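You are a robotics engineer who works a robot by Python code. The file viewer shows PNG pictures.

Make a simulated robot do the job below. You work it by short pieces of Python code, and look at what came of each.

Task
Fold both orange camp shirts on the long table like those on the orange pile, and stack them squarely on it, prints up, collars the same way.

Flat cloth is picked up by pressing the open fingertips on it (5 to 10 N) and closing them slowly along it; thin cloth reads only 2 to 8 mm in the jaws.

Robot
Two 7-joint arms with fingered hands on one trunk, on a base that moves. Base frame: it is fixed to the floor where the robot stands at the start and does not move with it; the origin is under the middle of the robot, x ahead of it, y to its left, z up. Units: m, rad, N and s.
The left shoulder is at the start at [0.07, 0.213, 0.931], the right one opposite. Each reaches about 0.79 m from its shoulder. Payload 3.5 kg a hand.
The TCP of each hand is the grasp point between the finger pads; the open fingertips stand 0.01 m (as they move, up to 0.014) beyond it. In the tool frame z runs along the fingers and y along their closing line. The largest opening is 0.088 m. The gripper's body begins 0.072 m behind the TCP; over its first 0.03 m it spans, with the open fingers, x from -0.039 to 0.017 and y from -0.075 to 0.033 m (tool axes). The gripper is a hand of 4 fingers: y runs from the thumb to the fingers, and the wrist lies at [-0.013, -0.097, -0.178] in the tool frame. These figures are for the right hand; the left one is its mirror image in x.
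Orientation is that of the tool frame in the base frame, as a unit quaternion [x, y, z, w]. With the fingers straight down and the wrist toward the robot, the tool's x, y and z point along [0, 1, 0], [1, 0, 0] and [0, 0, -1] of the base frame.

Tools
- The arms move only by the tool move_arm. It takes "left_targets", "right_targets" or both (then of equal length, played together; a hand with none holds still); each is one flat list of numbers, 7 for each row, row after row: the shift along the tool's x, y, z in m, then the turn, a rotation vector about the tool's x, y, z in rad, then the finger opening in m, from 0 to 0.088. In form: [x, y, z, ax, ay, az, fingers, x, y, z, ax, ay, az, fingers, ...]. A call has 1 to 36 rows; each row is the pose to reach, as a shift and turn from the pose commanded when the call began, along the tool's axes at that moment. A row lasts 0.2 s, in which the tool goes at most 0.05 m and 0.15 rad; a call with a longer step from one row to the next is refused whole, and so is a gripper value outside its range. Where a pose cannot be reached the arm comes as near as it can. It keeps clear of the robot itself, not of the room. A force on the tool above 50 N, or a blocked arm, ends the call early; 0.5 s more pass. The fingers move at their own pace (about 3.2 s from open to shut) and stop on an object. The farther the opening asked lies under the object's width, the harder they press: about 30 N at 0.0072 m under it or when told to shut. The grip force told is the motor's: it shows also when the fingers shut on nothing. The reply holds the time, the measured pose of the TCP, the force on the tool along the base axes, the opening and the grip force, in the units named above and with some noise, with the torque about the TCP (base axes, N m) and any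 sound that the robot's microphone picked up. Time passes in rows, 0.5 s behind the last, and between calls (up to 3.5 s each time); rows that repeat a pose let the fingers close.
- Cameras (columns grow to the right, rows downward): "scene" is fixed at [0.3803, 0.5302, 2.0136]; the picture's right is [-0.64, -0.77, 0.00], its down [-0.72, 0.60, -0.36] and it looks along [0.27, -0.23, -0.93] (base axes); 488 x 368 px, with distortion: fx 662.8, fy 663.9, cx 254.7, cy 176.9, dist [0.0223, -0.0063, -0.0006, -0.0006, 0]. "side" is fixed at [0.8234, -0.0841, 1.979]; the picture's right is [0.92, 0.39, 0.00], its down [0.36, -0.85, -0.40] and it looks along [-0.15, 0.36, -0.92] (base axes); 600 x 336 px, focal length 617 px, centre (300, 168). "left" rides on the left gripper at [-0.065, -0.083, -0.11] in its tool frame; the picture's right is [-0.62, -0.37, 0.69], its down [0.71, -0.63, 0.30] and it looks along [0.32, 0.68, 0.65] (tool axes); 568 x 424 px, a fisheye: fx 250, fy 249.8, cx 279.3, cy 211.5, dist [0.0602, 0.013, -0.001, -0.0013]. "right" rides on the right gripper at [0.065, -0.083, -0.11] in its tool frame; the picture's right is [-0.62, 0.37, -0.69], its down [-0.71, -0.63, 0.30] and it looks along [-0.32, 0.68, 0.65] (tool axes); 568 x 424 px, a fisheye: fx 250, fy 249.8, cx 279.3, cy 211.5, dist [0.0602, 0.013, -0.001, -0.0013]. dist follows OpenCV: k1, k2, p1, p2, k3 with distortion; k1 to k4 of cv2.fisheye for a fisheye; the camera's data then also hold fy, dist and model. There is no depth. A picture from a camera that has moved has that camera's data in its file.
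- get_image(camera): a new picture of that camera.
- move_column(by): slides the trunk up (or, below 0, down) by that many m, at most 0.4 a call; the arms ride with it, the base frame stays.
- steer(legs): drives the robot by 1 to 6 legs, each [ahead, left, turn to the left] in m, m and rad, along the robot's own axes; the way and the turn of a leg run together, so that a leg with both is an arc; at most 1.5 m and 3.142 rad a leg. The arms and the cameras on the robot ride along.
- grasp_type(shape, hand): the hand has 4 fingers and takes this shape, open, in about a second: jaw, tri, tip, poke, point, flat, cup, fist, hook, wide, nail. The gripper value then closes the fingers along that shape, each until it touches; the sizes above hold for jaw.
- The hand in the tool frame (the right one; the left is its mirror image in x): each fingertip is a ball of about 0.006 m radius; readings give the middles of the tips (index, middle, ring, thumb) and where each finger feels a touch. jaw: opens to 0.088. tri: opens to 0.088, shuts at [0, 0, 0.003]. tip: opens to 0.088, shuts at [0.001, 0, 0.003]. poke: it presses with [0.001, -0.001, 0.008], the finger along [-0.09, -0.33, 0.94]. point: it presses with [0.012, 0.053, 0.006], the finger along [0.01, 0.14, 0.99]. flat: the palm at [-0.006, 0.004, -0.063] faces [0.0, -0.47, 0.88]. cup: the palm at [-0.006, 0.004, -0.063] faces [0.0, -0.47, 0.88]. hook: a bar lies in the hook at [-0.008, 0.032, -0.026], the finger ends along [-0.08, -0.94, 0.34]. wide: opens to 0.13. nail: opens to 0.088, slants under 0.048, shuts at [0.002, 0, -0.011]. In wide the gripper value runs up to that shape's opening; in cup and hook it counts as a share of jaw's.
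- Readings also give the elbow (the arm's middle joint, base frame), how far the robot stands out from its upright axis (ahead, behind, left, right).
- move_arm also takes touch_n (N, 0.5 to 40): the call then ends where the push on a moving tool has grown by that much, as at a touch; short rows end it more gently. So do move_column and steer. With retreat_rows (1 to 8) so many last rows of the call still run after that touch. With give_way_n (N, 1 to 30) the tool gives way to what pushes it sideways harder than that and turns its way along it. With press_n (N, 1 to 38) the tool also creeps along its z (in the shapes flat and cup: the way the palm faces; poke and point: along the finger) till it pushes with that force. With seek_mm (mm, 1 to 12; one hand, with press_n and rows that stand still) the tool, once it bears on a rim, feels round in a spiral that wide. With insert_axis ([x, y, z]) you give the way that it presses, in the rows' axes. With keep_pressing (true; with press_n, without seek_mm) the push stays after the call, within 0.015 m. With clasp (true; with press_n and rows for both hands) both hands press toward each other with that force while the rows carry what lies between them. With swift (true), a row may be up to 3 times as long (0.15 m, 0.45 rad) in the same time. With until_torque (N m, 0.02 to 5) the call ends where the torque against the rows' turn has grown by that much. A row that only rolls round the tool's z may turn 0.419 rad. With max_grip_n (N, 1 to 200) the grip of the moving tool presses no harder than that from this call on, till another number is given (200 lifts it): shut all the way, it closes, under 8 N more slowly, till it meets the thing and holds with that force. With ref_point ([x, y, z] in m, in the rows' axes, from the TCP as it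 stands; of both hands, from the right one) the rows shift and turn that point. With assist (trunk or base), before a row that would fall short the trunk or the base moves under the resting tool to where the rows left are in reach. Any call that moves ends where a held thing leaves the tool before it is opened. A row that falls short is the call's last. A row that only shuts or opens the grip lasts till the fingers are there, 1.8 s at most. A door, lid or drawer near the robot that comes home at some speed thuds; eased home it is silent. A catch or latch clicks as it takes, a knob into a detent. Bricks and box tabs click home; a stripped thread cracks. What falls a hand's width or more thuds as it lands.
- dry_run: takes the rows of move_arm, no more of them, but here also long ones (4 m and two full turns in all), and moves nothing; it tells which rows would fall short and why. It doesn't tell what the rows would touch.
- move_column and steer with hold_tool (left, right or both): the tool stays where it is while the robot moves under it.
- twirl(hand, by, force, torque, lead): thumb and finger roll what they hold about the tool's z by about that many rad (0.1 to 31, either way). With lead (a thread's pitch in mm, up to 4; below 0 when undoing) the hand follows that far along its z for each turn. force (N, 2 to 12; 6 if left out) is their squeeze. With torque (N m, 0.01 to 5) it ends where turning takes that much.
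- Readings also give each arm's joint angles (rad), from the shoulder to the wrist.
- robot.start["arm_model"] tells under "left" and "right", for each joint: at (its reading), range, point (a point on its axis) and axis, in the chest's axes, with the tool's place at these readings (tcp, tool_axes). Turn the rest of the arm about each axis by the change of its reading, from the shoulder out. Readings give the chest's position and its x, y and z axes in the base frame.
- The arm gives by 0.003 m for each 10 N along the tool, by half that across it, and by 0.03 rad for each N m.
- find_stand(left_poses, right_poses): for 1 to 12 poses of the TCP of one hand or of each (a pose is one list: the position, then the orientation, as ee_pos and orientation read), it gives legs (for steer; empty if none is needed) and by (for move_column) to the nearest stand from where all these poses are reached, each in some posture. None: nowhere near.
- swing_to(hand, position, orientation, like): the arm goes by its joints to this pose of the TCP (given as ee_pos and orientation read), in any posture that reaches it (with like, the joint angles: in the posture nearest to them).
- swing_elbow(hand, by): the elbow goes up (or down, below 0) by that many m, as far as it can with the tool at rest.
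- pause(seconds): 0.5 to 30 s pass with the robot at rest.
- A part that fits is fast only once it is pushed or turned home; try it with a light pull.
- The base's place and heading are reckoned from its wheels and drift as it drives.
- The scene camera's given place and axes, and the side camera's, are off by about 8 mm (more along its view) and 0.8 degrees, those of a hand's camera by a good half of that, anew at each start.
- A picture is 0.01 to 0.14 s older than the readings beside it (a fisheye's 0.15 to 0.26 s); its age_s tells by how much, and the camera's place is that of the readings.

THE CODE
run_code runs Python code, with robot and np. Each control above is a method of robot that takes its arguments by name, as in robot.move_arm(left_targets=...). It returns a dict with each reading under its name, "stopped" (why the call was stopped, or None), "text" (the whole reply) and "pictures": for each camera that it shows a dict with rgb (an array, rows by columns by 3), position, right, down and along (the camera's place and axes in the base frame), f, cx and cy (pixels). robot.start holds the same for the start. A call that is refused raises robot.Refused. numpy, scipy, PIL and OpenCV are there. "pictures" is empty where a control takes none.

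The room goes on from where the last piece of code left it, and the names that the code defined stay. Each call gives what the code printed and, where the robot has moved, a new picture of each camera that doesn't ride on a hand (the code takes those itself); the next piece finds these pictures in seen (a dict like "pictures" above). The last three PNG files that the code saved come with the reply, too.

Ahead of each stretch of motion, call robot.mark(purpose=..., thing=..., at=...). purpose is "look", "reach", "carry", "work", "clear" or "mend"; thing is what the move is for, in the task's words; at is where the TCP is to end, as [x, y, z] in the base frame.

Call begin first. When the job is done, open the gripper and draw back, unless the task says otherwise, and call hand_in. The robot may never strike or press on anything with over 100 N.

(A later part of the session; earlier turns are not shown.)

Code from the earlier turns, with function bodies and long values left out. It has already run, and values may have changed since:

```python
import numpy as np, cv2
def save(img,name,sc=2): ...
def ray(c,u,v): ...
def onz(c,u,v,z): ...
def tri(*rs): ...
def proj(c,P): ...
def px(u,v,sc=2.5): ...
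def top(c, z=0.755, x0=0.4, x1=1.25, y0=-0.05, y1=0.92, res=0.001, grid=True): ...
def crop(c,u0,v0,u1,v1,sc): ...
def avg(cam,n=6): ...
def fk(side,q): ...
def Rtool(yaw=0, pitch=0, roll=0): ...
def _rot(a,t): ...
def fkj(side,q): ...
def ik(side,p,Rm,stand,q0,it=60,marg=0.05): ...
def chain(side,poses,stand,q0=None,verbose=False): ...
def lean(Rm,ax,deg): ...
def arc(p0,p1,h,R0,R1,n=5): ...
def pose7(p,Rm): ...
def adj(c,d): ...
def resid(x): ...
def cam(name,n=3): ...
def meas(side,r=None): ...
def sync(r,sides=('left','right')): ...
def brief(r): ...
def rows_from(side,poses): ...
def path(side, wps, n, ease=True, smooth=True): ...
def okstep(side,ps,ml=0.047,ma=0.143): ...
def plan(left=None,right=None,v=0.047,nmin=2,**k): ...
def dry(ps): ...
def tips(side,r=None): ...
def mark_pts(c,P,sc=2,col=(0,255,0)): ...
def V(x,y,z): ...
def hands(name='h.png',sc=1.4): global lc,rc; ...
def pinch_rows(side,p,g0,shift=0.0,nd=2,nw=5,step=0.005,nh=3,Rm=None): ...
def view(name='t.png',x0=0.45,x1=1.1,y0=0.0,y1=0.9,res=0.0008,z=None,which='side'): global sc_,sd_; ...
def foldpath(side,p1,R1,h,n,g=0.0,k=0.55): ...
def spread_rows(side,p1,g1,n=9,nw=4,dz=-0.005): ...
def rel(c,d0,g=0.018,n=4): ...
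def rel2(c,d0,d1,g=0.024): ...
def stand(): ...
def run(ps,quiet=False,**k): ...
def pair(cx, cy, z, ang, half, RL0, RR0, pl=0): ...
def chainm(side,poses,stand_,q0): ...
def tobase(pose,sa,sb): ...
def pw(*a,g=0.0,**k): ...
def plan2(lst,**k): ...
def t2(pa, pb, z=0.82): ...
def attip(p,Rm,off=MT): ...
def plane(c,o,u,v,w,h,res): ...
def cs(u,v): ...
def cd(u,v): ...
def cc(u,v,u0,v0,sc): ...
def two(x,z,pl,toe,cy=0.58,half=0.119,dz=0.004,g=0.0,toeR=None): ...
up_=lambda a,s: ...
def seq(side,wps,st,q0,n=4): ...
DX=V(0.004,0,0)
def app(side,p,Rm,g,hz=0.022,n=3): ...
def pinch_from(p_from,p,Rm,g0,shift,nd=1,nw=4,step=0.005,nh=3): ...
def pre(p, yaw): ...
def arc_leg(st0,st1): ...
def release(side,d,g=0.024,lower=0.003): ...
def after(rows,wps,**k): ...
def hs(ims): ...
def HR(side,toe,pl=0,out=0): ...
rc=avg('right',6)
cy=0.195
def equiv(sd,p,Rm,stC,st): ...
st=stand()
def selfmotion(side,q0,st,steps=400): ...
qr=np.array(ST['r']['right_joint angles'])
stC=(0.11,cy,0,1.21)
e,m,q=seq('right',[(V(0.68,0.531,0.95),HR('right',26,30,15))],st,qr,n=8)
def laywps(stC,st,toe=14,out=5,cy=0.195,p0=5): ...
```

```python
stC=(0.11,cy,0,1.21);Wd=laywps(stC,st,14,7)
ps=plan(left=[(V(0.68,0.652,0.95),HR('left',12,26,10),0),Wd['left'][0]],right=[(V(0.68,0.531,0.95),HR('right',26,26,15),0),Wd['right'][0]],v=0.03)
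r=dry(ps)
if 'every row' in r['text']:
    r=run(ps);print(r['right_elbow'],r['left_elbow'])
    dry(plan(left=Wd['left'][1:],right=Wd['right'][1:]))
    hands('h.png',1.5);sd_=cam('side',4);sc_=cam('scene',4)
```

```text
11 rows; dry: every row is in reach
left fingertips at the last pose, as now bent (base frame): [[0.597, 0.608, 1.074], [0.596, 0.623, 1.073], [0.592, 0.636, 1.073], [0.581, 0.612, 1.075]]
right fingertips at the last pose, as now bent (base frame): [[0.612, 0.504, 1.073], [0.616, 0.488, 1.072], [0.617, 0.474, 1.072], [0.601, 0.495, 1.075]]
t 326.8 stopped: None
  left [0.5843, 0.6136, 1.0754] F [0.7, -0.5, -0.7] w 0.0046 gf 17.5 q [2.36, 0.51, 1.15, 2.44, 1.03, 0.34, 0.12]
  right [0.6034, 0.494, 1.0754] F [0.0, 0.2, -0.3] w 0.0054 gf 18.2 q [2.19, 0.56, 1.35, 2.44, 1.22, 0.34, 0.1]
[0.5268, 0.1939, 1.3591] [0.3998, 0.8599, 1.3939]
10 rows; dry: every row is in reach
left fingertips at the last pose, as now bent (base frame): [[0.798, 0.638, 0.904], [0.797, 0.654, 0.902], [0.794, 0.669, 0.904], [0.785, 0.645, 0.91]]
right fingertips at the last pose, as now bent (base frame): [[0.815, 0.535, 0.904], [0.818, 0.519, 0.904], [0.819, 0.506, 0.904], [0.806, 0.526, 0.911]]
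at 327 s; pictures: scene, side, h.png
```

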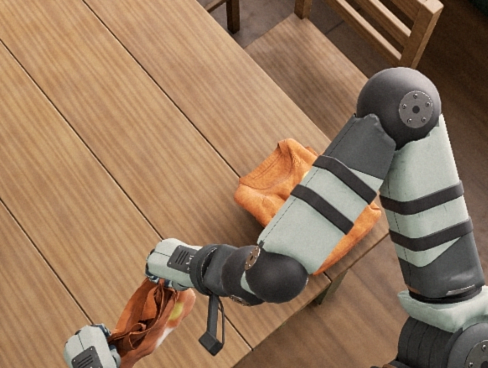

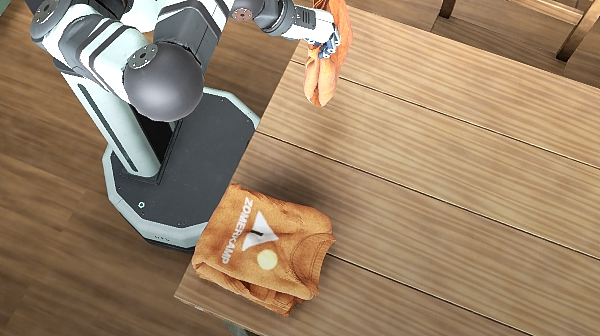

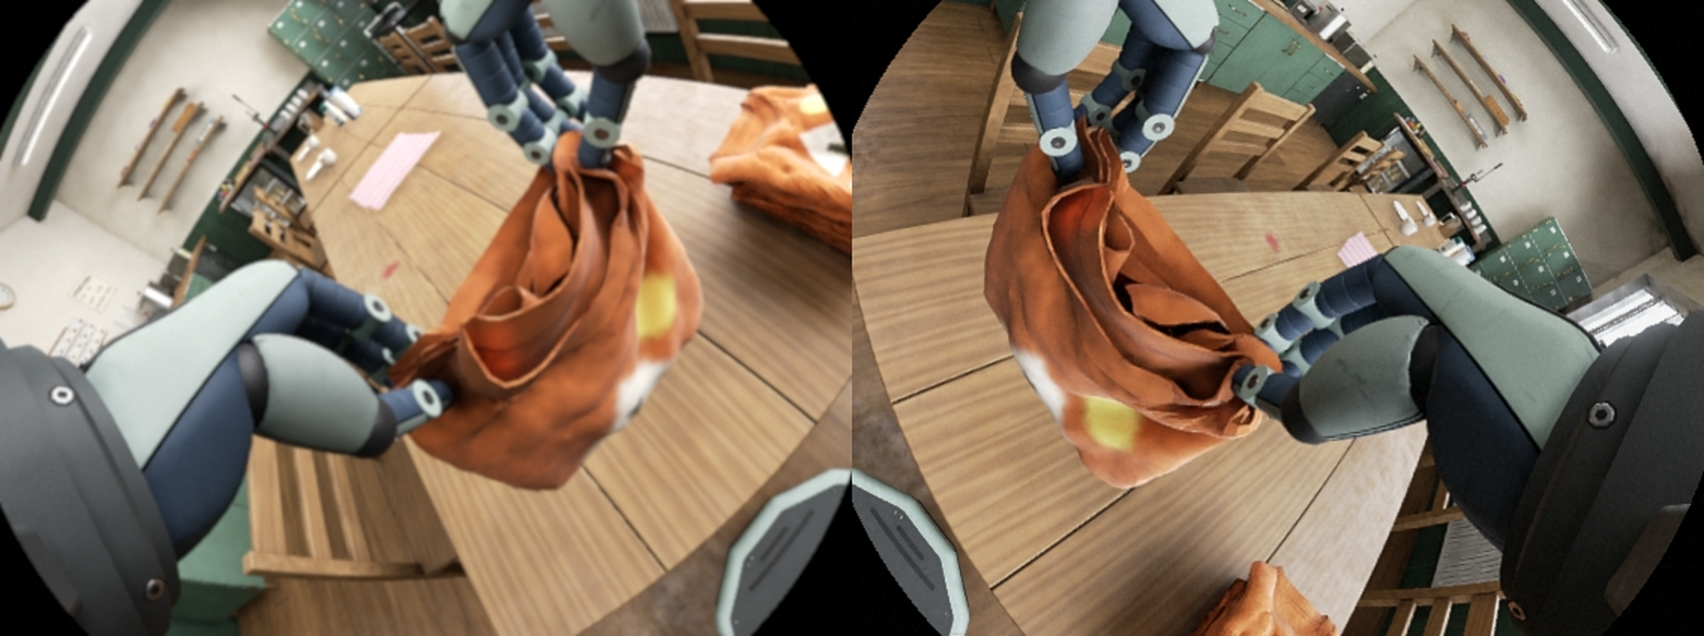

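```python
P,e=tri(ray(sd_,319,106),ray(rc,(1118-852)/1.5,487/1.5));print(P.round(3).tolist(),e)
if P[2]>0.872:
    leg=arc_leg(stand(),(0.11,0.195,0.0));print(leg)
    r=robot.steer(legs=[leg]);sync(r);brief(r);print(stand())
    hands('h.png',1.5);view('t.png',0.42,0.80,0.05,0.34,0.0005,0.86,'both')
```

```text
[0.614, 0.475, 0.884] [0.010687182561844807, 0.010687182561844751]
[-0.10253874168833463, -0.2871147735791253, -0.15784953697092963]
t 330.8 stopped: None
  left [0.5184, 0.2561, 1.0758] F [0.5, -0.8, -0.6] w 0.0046 gf 18.1 q [2.36, 0.51, 1.15, 2.45, 1.03, 0.34, 0.12]
  right [0.5173, 0.1357, 1.0755] F [0.1, 0.4, -0.2] w 0.0054 gf 18.1 q [2.19, 0.56, 1.35, 2.44, 1.22, 0.34, 0.11]
(0.1086, 0.1966, np.float64(-0.19480489969858036), 1.2106)
at 331 s; pictures: scene, side, h.png, t.png
```

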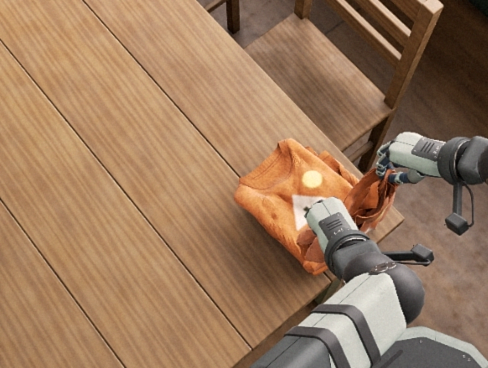

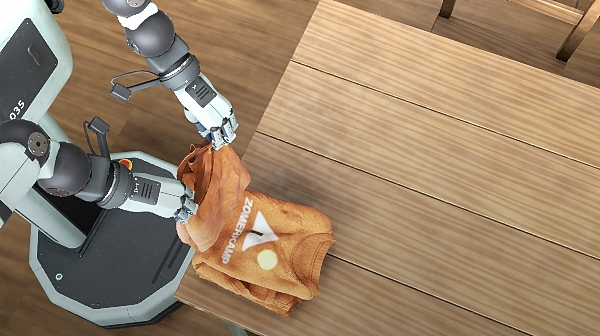

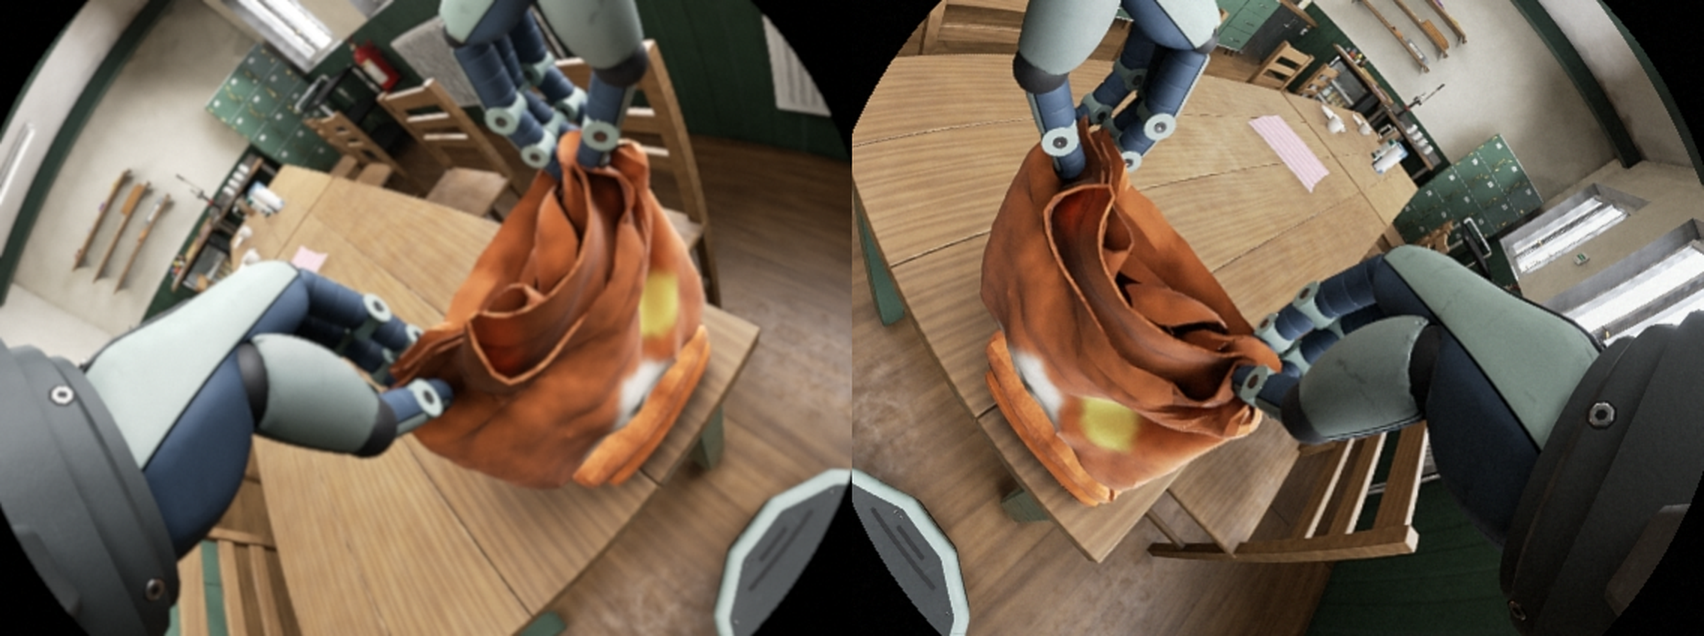

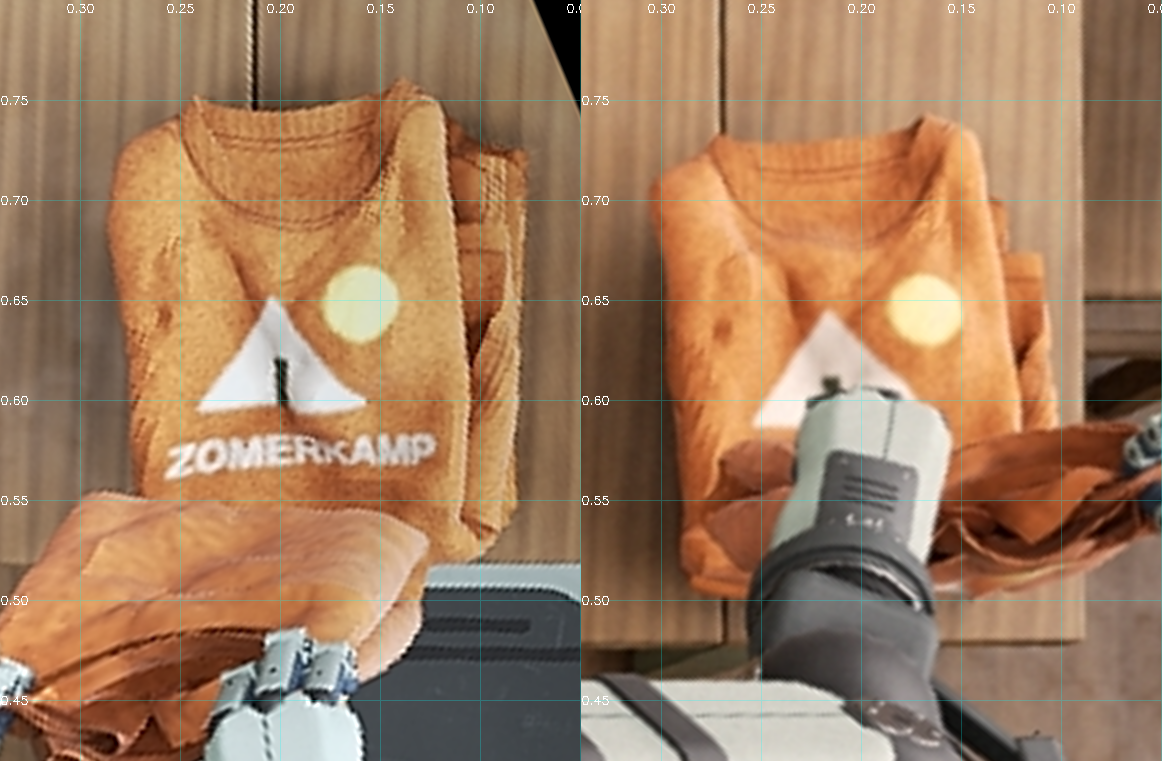

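```python
sd_=cam('side',6);sc_=cam('scene',6)
T=np.vstack([tips('left'),tips('right')])
a=mark_pts(sd_,T,5)[5*110:5*320,5*160:5*350];b=mark_pts(sc_,T,5)[5*100:5*310,5*230:5*420]
save(hs([a,b]),'m.png',1)
lc=avg('left',4);rc=avg('right',4)
A=dict(x0=0.44,x1=0.60,y0=0.02,y1=0.36,res=0.0005)
save(np.vstack([top(lc,0.746,**A),top(rc,0.746,**A)]),'h.png',1.5)
```

```text
at 331 s; pictures: m.png, h.png
```

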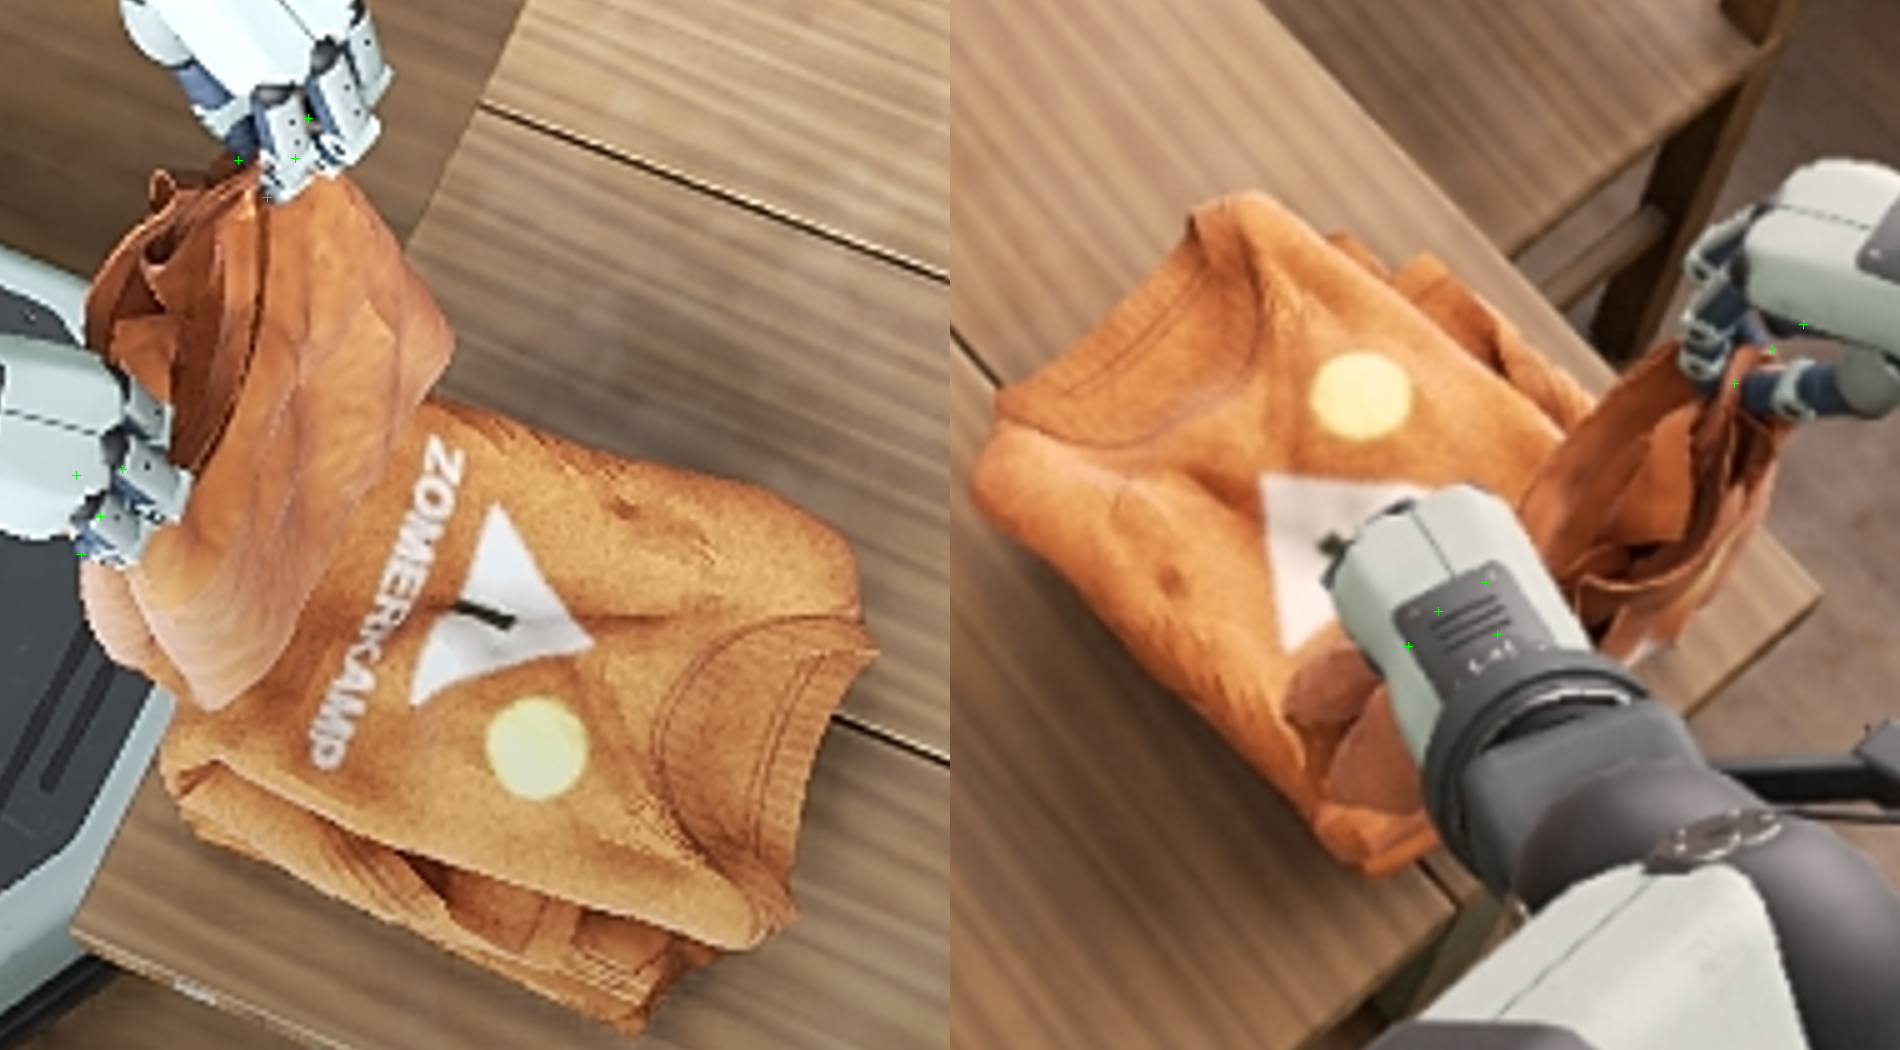

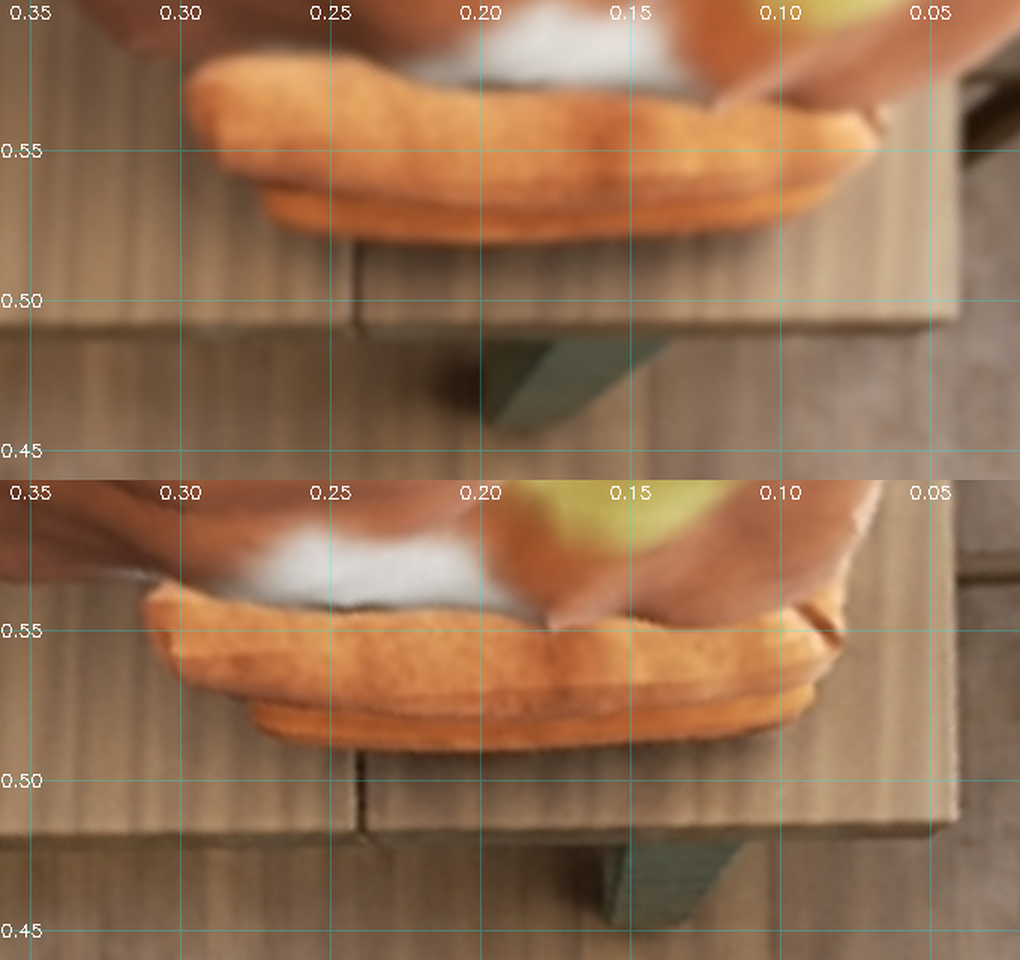

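```python
cy=0.190
W=[((0.512,1.04),4,-0.004),((0.522,1.027),2,-0.004),((0.565,1.003),-6,-0.004),((0.62,0.963),-15,-0.005),((0.66,0.915),-23,-0.005),((0.680,0.88),-28,-0.005)]
Wd={sd:[(V(a[0]+s*dx,cy+s*0.0615,a[1])+DX,HR(sd,13,b,6),0) for a,b,dx in W] for sd,s in(('left',1),('right',-1))}
ps=plan(**Wd,v=0.028);r=dry(ps)
if 'every row' in r['text']:
    robot.mark(purpose='carry',thing='folded second orange camp shirt, onto the orange pile',at=[0.68,0.25,0.875])
    r=run(ps);hands('h.png',1.5);view('t.png',0.46,0.80,0.05,0.34,0.0004,0.87,'both')
```

```text
13 rows; dry: every row is in reach
left fingertips at the last pose, as now bent (base frame): [[0.679, 0.243, 0.872], [0.68, 0.259, 0.871], [0.679, 0.274, 0.873], [0.668, 0.25, 0.881]]
right fingertips at the last pose, as now bent (base frame): [[0.689, 0.137, 0.873], [0.69, 0.121, 0.873], [0.689, 0.107, 0.873], [0.68, 0.13, 0.881]]
t 335.2 stopped: None
  left [0.6725, 0.2529, 0.8787] F [0.7, -3.1, 0.3] w 0.0031 gf 18.4 q [1.71, 0.15, 0.9, 1.09, 0.74, -0.38, -0.58]
  right [0.6822, 0.1285, 0.8797] F [-0.2, 0.5, 0.3] w 0.0012 gf 18.0 q [1.63, 0.17, 1.06, 0.97, 0.9, -0.34, -0.77]
at 336 s; pictures: scene, side, h.png, t.png
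```

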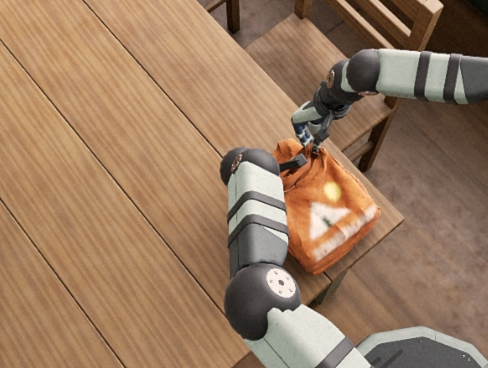

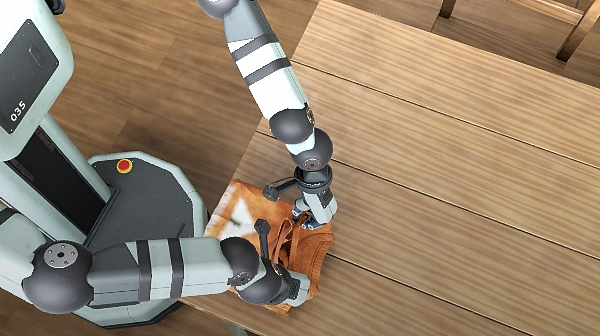

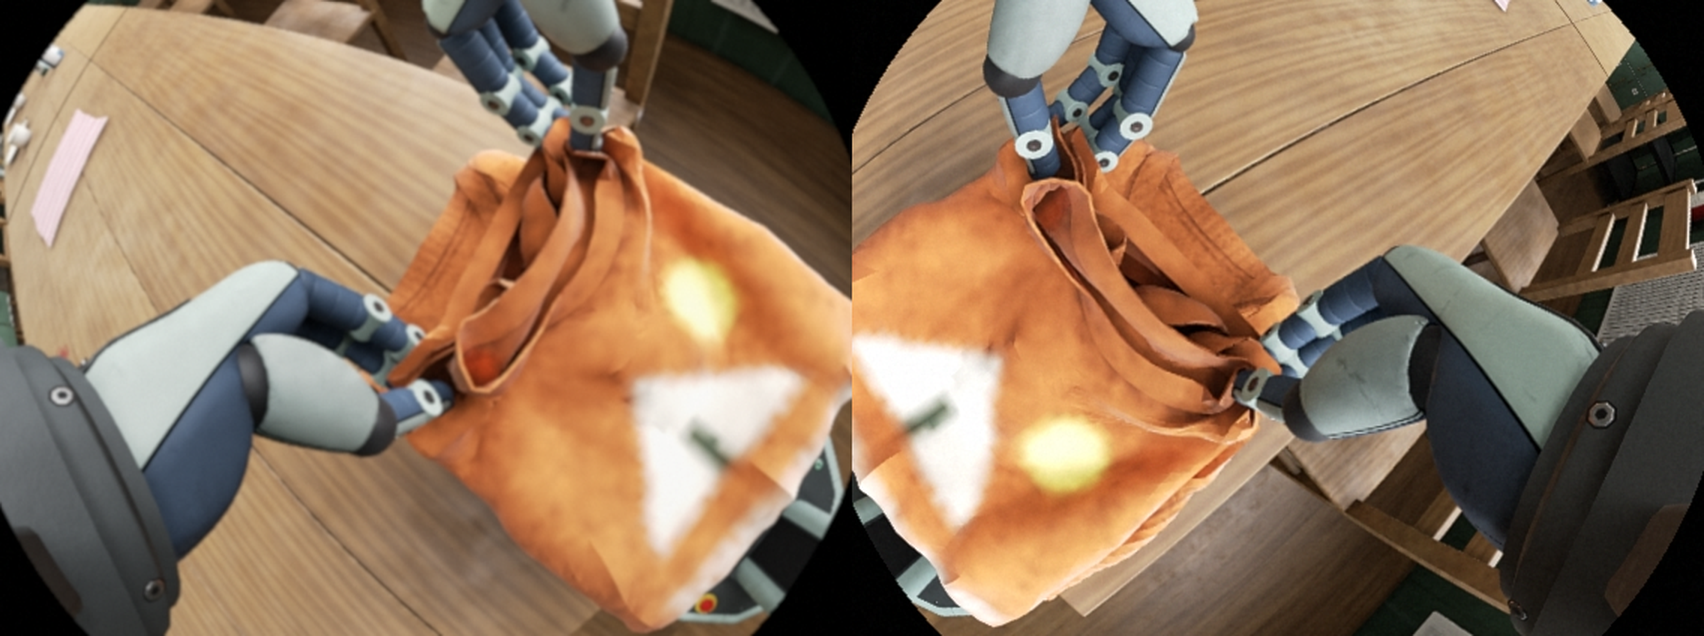

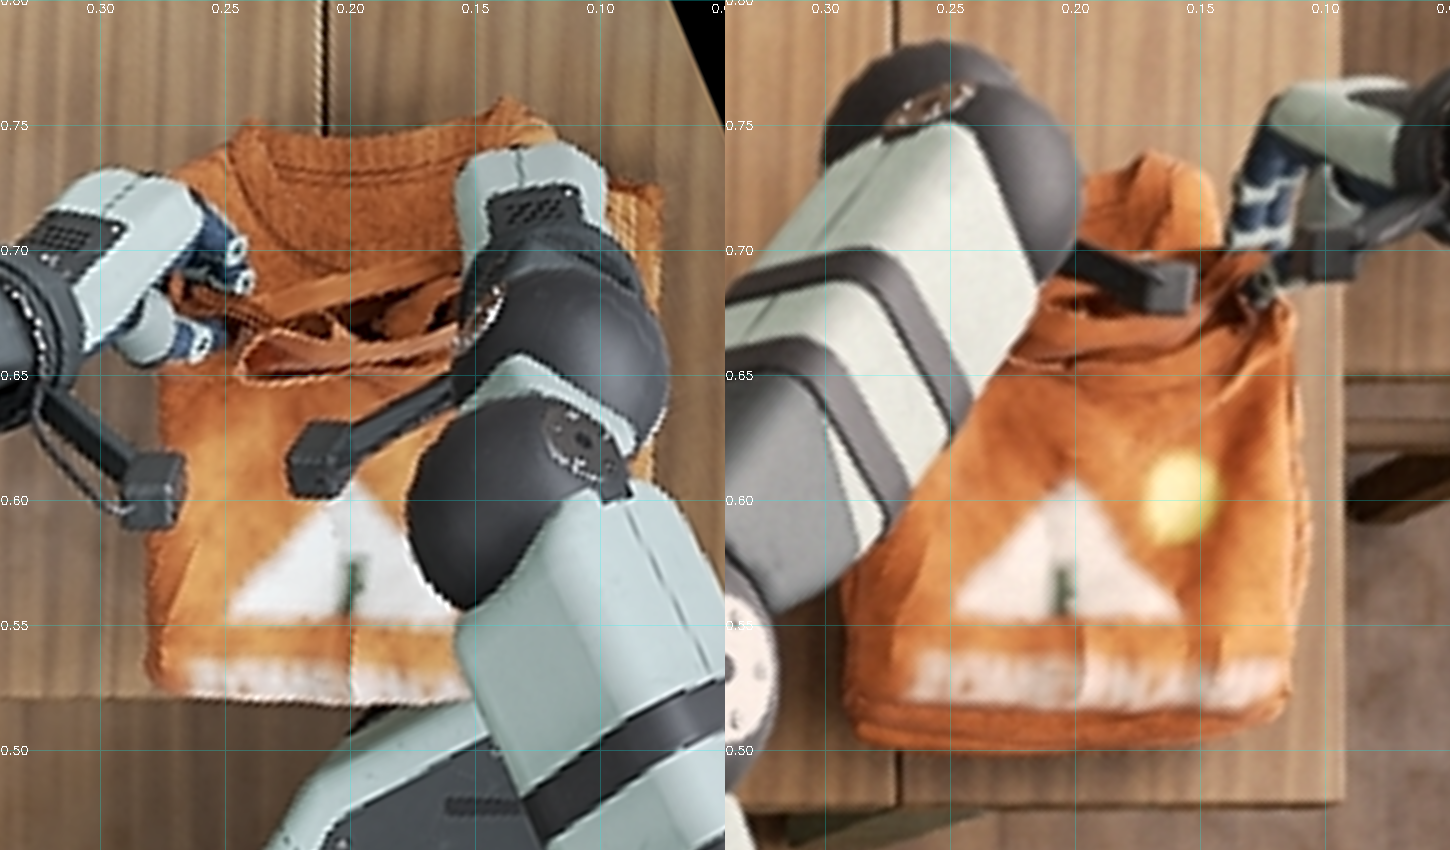

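```python
rows={}
for sd,s,x0 in(('left',1,0.674),('right',-1,0.683)):
    y=cy+s*0.0625
    K=[(0.003,0.876,-33,0),(0.007,0.873,-37,0),(0.008,0.873,-37,0.012),(0.010,0.874,-35,0.022),(0.014,0.875,-31,0.03),(0.024,0.877,-25,0.03),(0.037,0.879,-18,0.03),(0.050,0.881,-11,0.03),(0.063,0.883,-5,0.03),(0.074,0.892,0,0.03),(0.080,0.915,4,0.03),(0.080,0.945,8,0.03)]
    rows[sd]=[(V(x0+dx,y+s*max(0,z-0.89)*0.5,z)+DX,HR(sd,13,pl_,6),g) for dx,z,pl_,g in K]
print([okstep(s,rows[s]) for s in rows]);r=dry(rows)
if 'every row' in r['text']:
    robot.mark(purpose='clear',thing='folded second orange camp shirt',at=rows['left'][-1][0].tolist())
    r=run(rows);hands('h.png',1.5);view('t.png',0.46,0.80,0.05,0.34,0.0004,0.87,'both')
```

```text
[True, True]
12 rows; dry: every row is in reach
left fingertips at the last pose, as now bent (base frame): [[0.758, 0.27, 0.944], [0.76, 0.286, 0.943], [0.758, 0.301, 0.945], [0.745, 0.277, 0.944]]
right fingertips at the last pose, as now bent (base frame): [[0.77, 0.104, 0.943], [0.769, 0.092, 0.942], [0.767, 0.078, 0.943], [0.756, 0.099, 0.943]]
t 343.0 stopped: None
  left [0.7496, 0.2798, 0.946] F [0.8, -0.5, -0.5] w 0.0294 gf 0.2 q [1.84, 0.38, 0.9, 1.46, 0.47, 0.28, -0.69]
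  right [0.7595, 0.0997, 0.945] F [0.0, 0.0, 0.0] w 0.0289 gf 0.0 q [1.62, 0.49, 1.28, 1.39, 0.62, 0.35, -0.98]
at 343 s; pictures: scene, side, h.png, t.png
```

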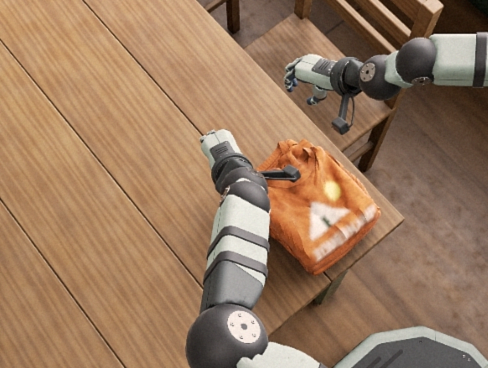

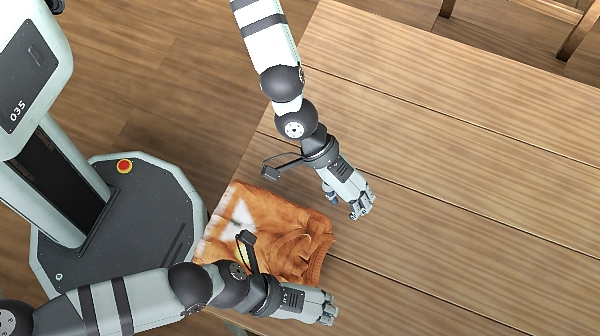

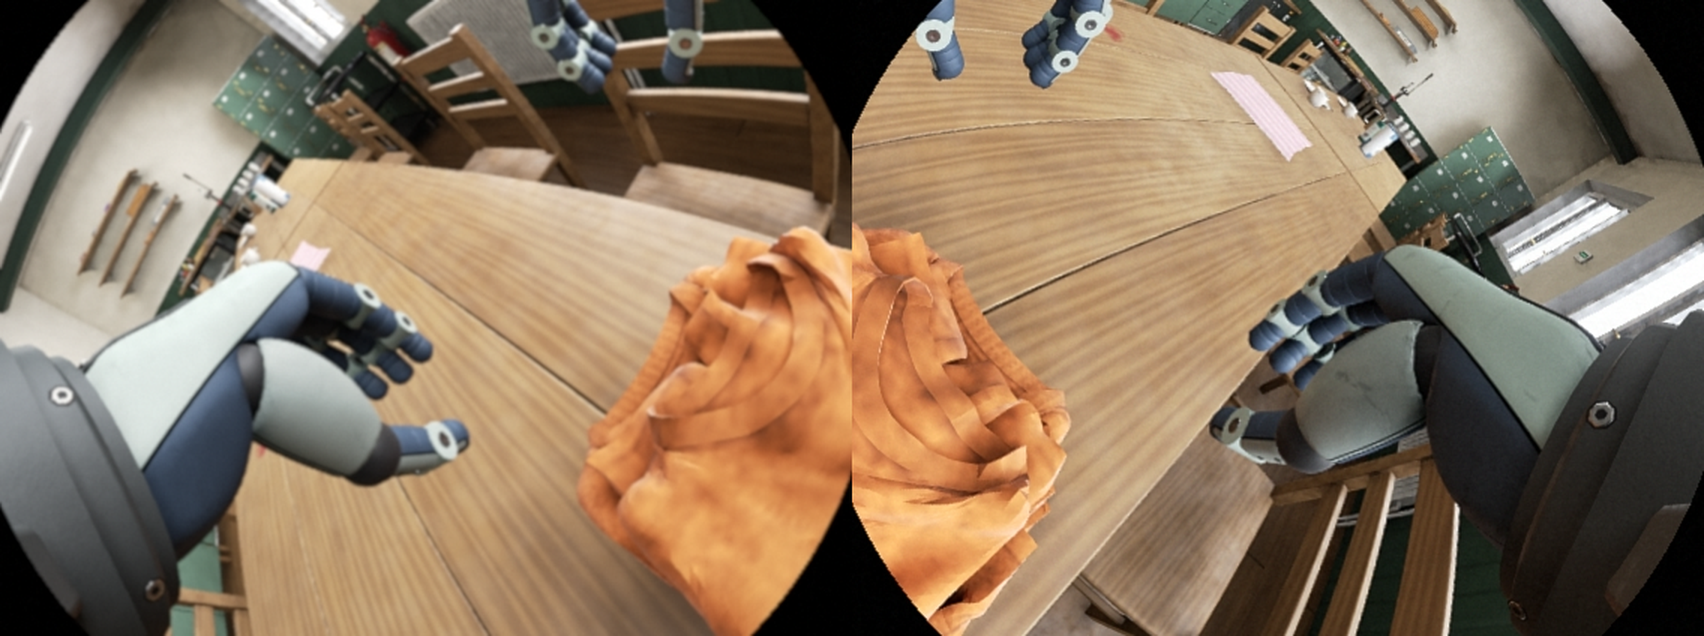

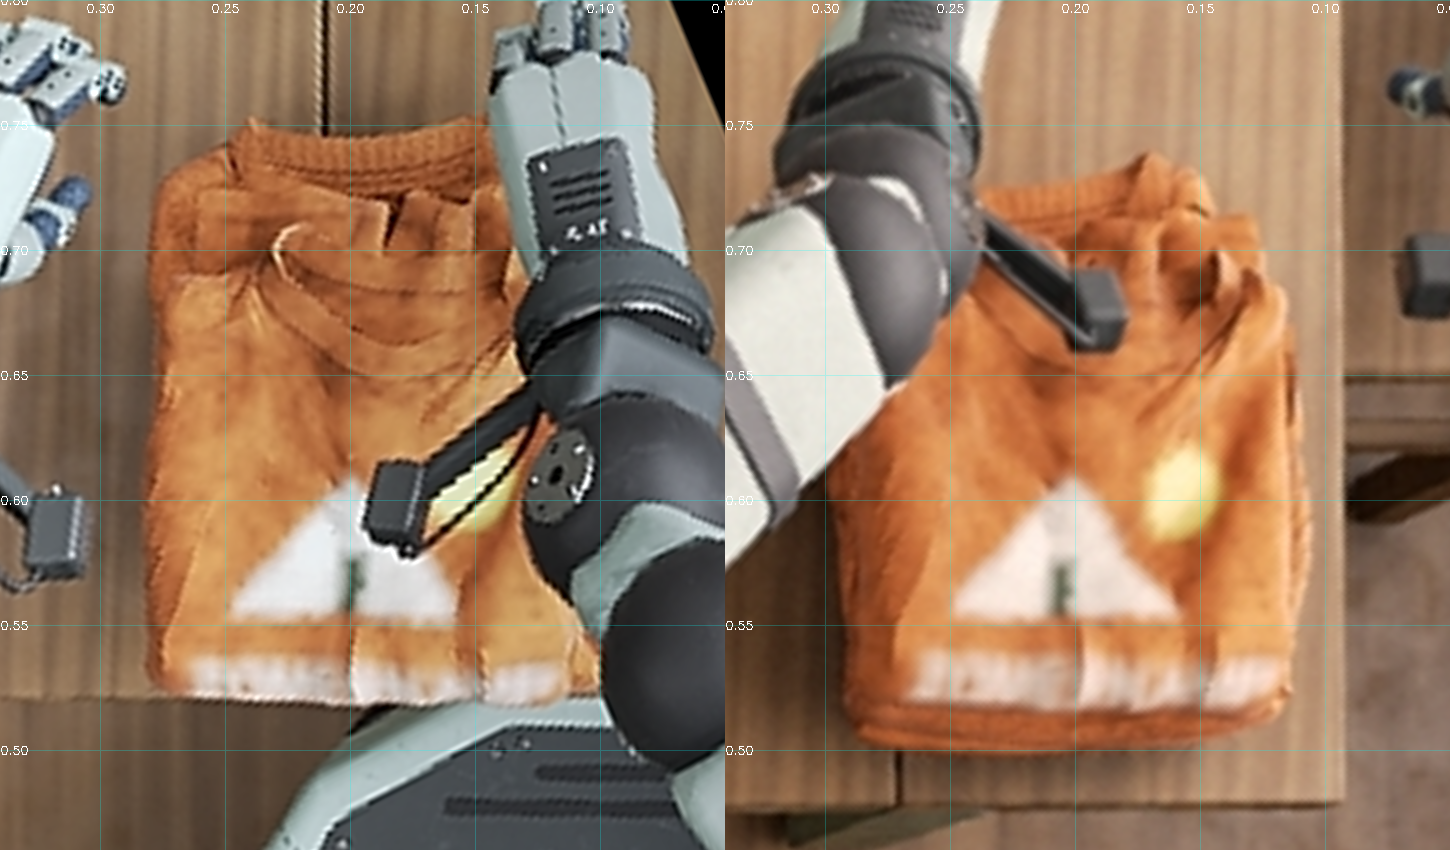

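```python
lc=avg('left',6);rc=avg('right',6);sd_=cam('side',8);sc_=cam('scene',8)
save(hs([up_(lc['rgb'][130:424,360:568],3.5),up_(rc['rgb'][130:424,0:208],3.5)]),'h.png',1)
save(hs([up_(sd_['rgb'][165:325,180:350],6),up_(sc_['rgb'][125:285,225:395],6)]),'m.png',1)
print(lc['position'],rc['position'])
```

```text
[0.64 0.25 1.05] [0.65 0.13 1.04]
at 343 s; pictures: h.png
```

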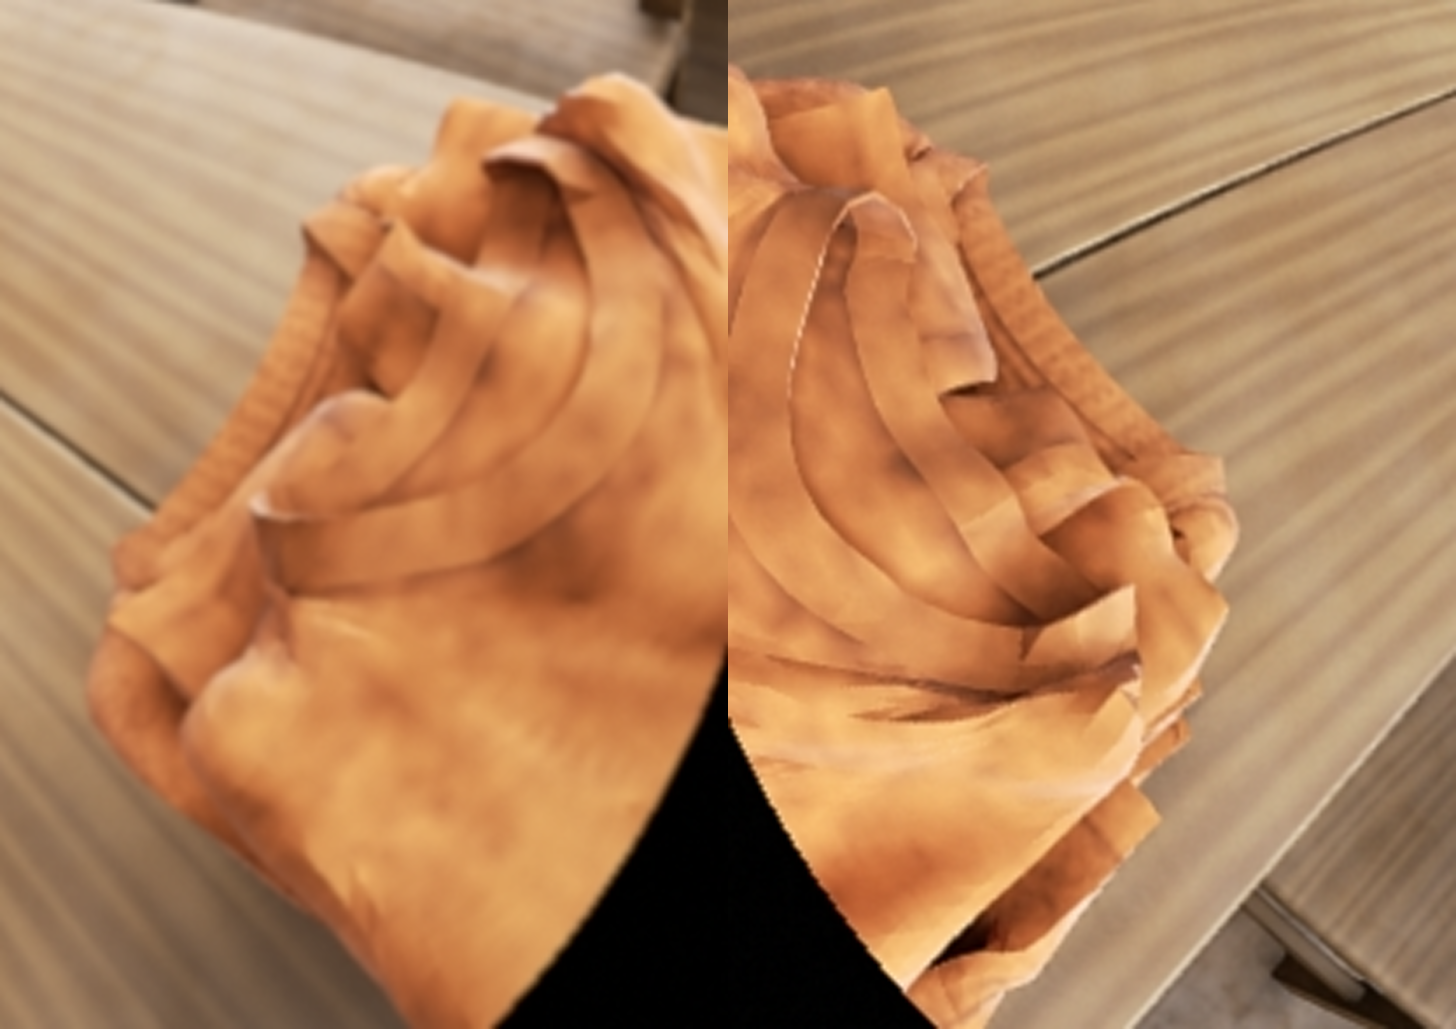

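```python
np.set_printoptions(precision=3)
L=lambda u,v:ray(lc,*cc(u,v,360,130,3.5));R_=lambda u,v:ray(rc,*cc(u-728,v,0,130,3.5))
for n,a,b in[('left collar loop',(262,512),(868,195)),('right collar tip',(490,158),(1133,587)),('right shoulder',(610,78),(1138,690)),('hem left corner',(112,625),(888,92)),('hem right corner',(455,102),(1226,607)),('shirt1 collar R',(305,225),(1222,458)),('shirt1 collar L',(118,545),(987,168))]:
    print(n,*tri(L(*a),R_(*b)))
for z in(0.86,0.875):
    pass
A=dict(x0=0.48,x1=0.78,y0=0.07,y1=0.32,res=0.0004)
save(hs([top(sd_,0.865,**A),top(sc_,0.865,**A),top(rc,0.865,**A)]),'t.png',1)
```

```text
left collar loop [0.699 0.232 0.867] [0.003091735084534459, 0.003091735084534389]
right collar tip [0.704 0.138 0.857] [0.0015847526144131844, 0.001584752614413321]
right shoulder [0.684 0.123 0.877] [0.0011229709635115373, 0.0011229709635114465]
hem left corner [0.722 0.273 0.839] [0.0024406773891806383, 0.0024406773891806816]
hem right corner [0.72  0.123 0.85 ] [0.0022562685507463843, 0.002256268550746658]
shirt1 collar R [0.758 0.152 0.811] [0.00184286624059995, 0.0018428662405999786]
shirt1 collar L [0.748 0.259 0.809] [0.0026262424093342973, 0.0026262424093345415]
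at 343 s; pictures: t.png
```

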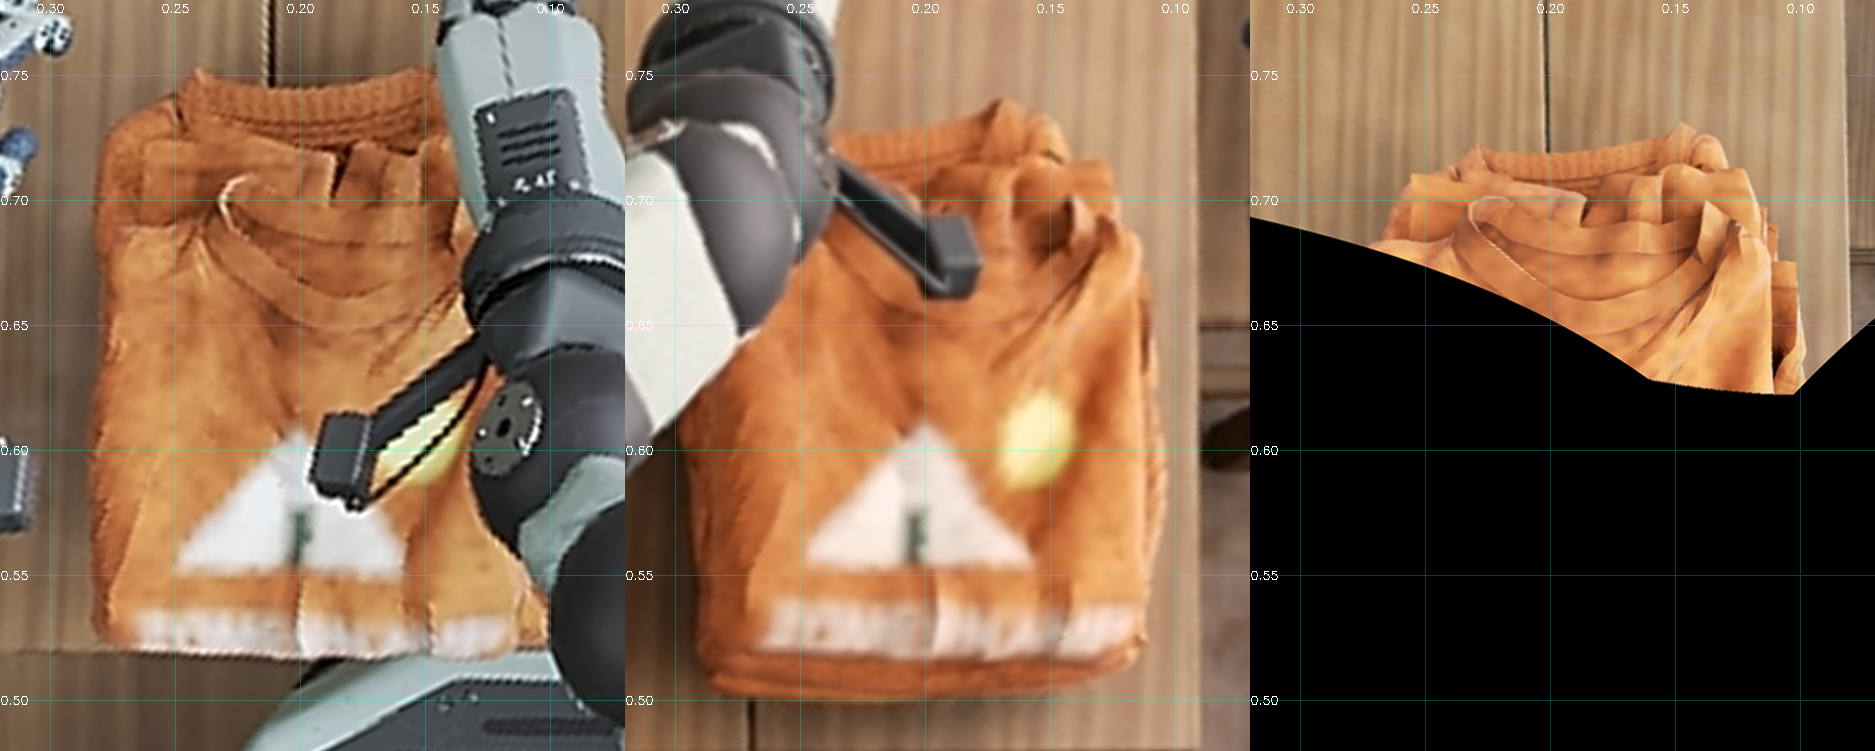

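```python
ps=plan(left=[(V(0.71,0.37,0.965),Rtool(-35),0.04),(V(0.61,0.44,0.95),Rtool(-70),0.05)],right=[(V(0.715,0.01,0.965),Rtool(35),0.04),(V(0.61,-0.055,0.95),Rtool(70),0.05)],v=0.04)
r=dry(ps)
if 'every row' in r['text']:
    robot.mark(purpose='clear',thing='orange pile',at=[0.61,0.44,0.95])
    r=run(ps);lc=avg('left',6);rc=avg('right',6)
    save(hs([up_(lc['rgb'][0:300,200:520],3),up_(rc['rgb'][0:300,48:368],3)]),'h.png',1)
    view('t.png',0.47,0.79,0.06,0.33,0.0004,0.86,'both')
```

```text
9 rows; dry: every row is in reach
left fingertips at the last pose, as now bent (base frame): [[0.608, 0.418, 0.948], [0.622, 0.423, 0.948], [0.635, 0.428, 0.951], [0.599, 0.459, 0.949]]
right fingertips at the last pose, as now bent (base frame): [[0.609, -0.034, 0.947], [0.623, -0.038, 0.947], [0.636, -0.043, 0.95], [0.601, -0.075, 0.947]]
t 346.1 stopped: None
  left [0.6061, 0.4393, 0.9513] F [0.6, -0.5, -0.2] w 0.0495 gf 0.0 q [2.14, 0.88, 0.56, 1.7, 0.32, -0.52, -1.8]
  right [0.6063, -0.0548, 0.9507] F [0.1, 0.0, 0.3] w 0.0493 gf 0.1 q [1.87, 1.02, 1.03, 1.64, 0.7, -0.46, -2.01]
at 346 s; pictures: scene, side, h.png, t.png
```

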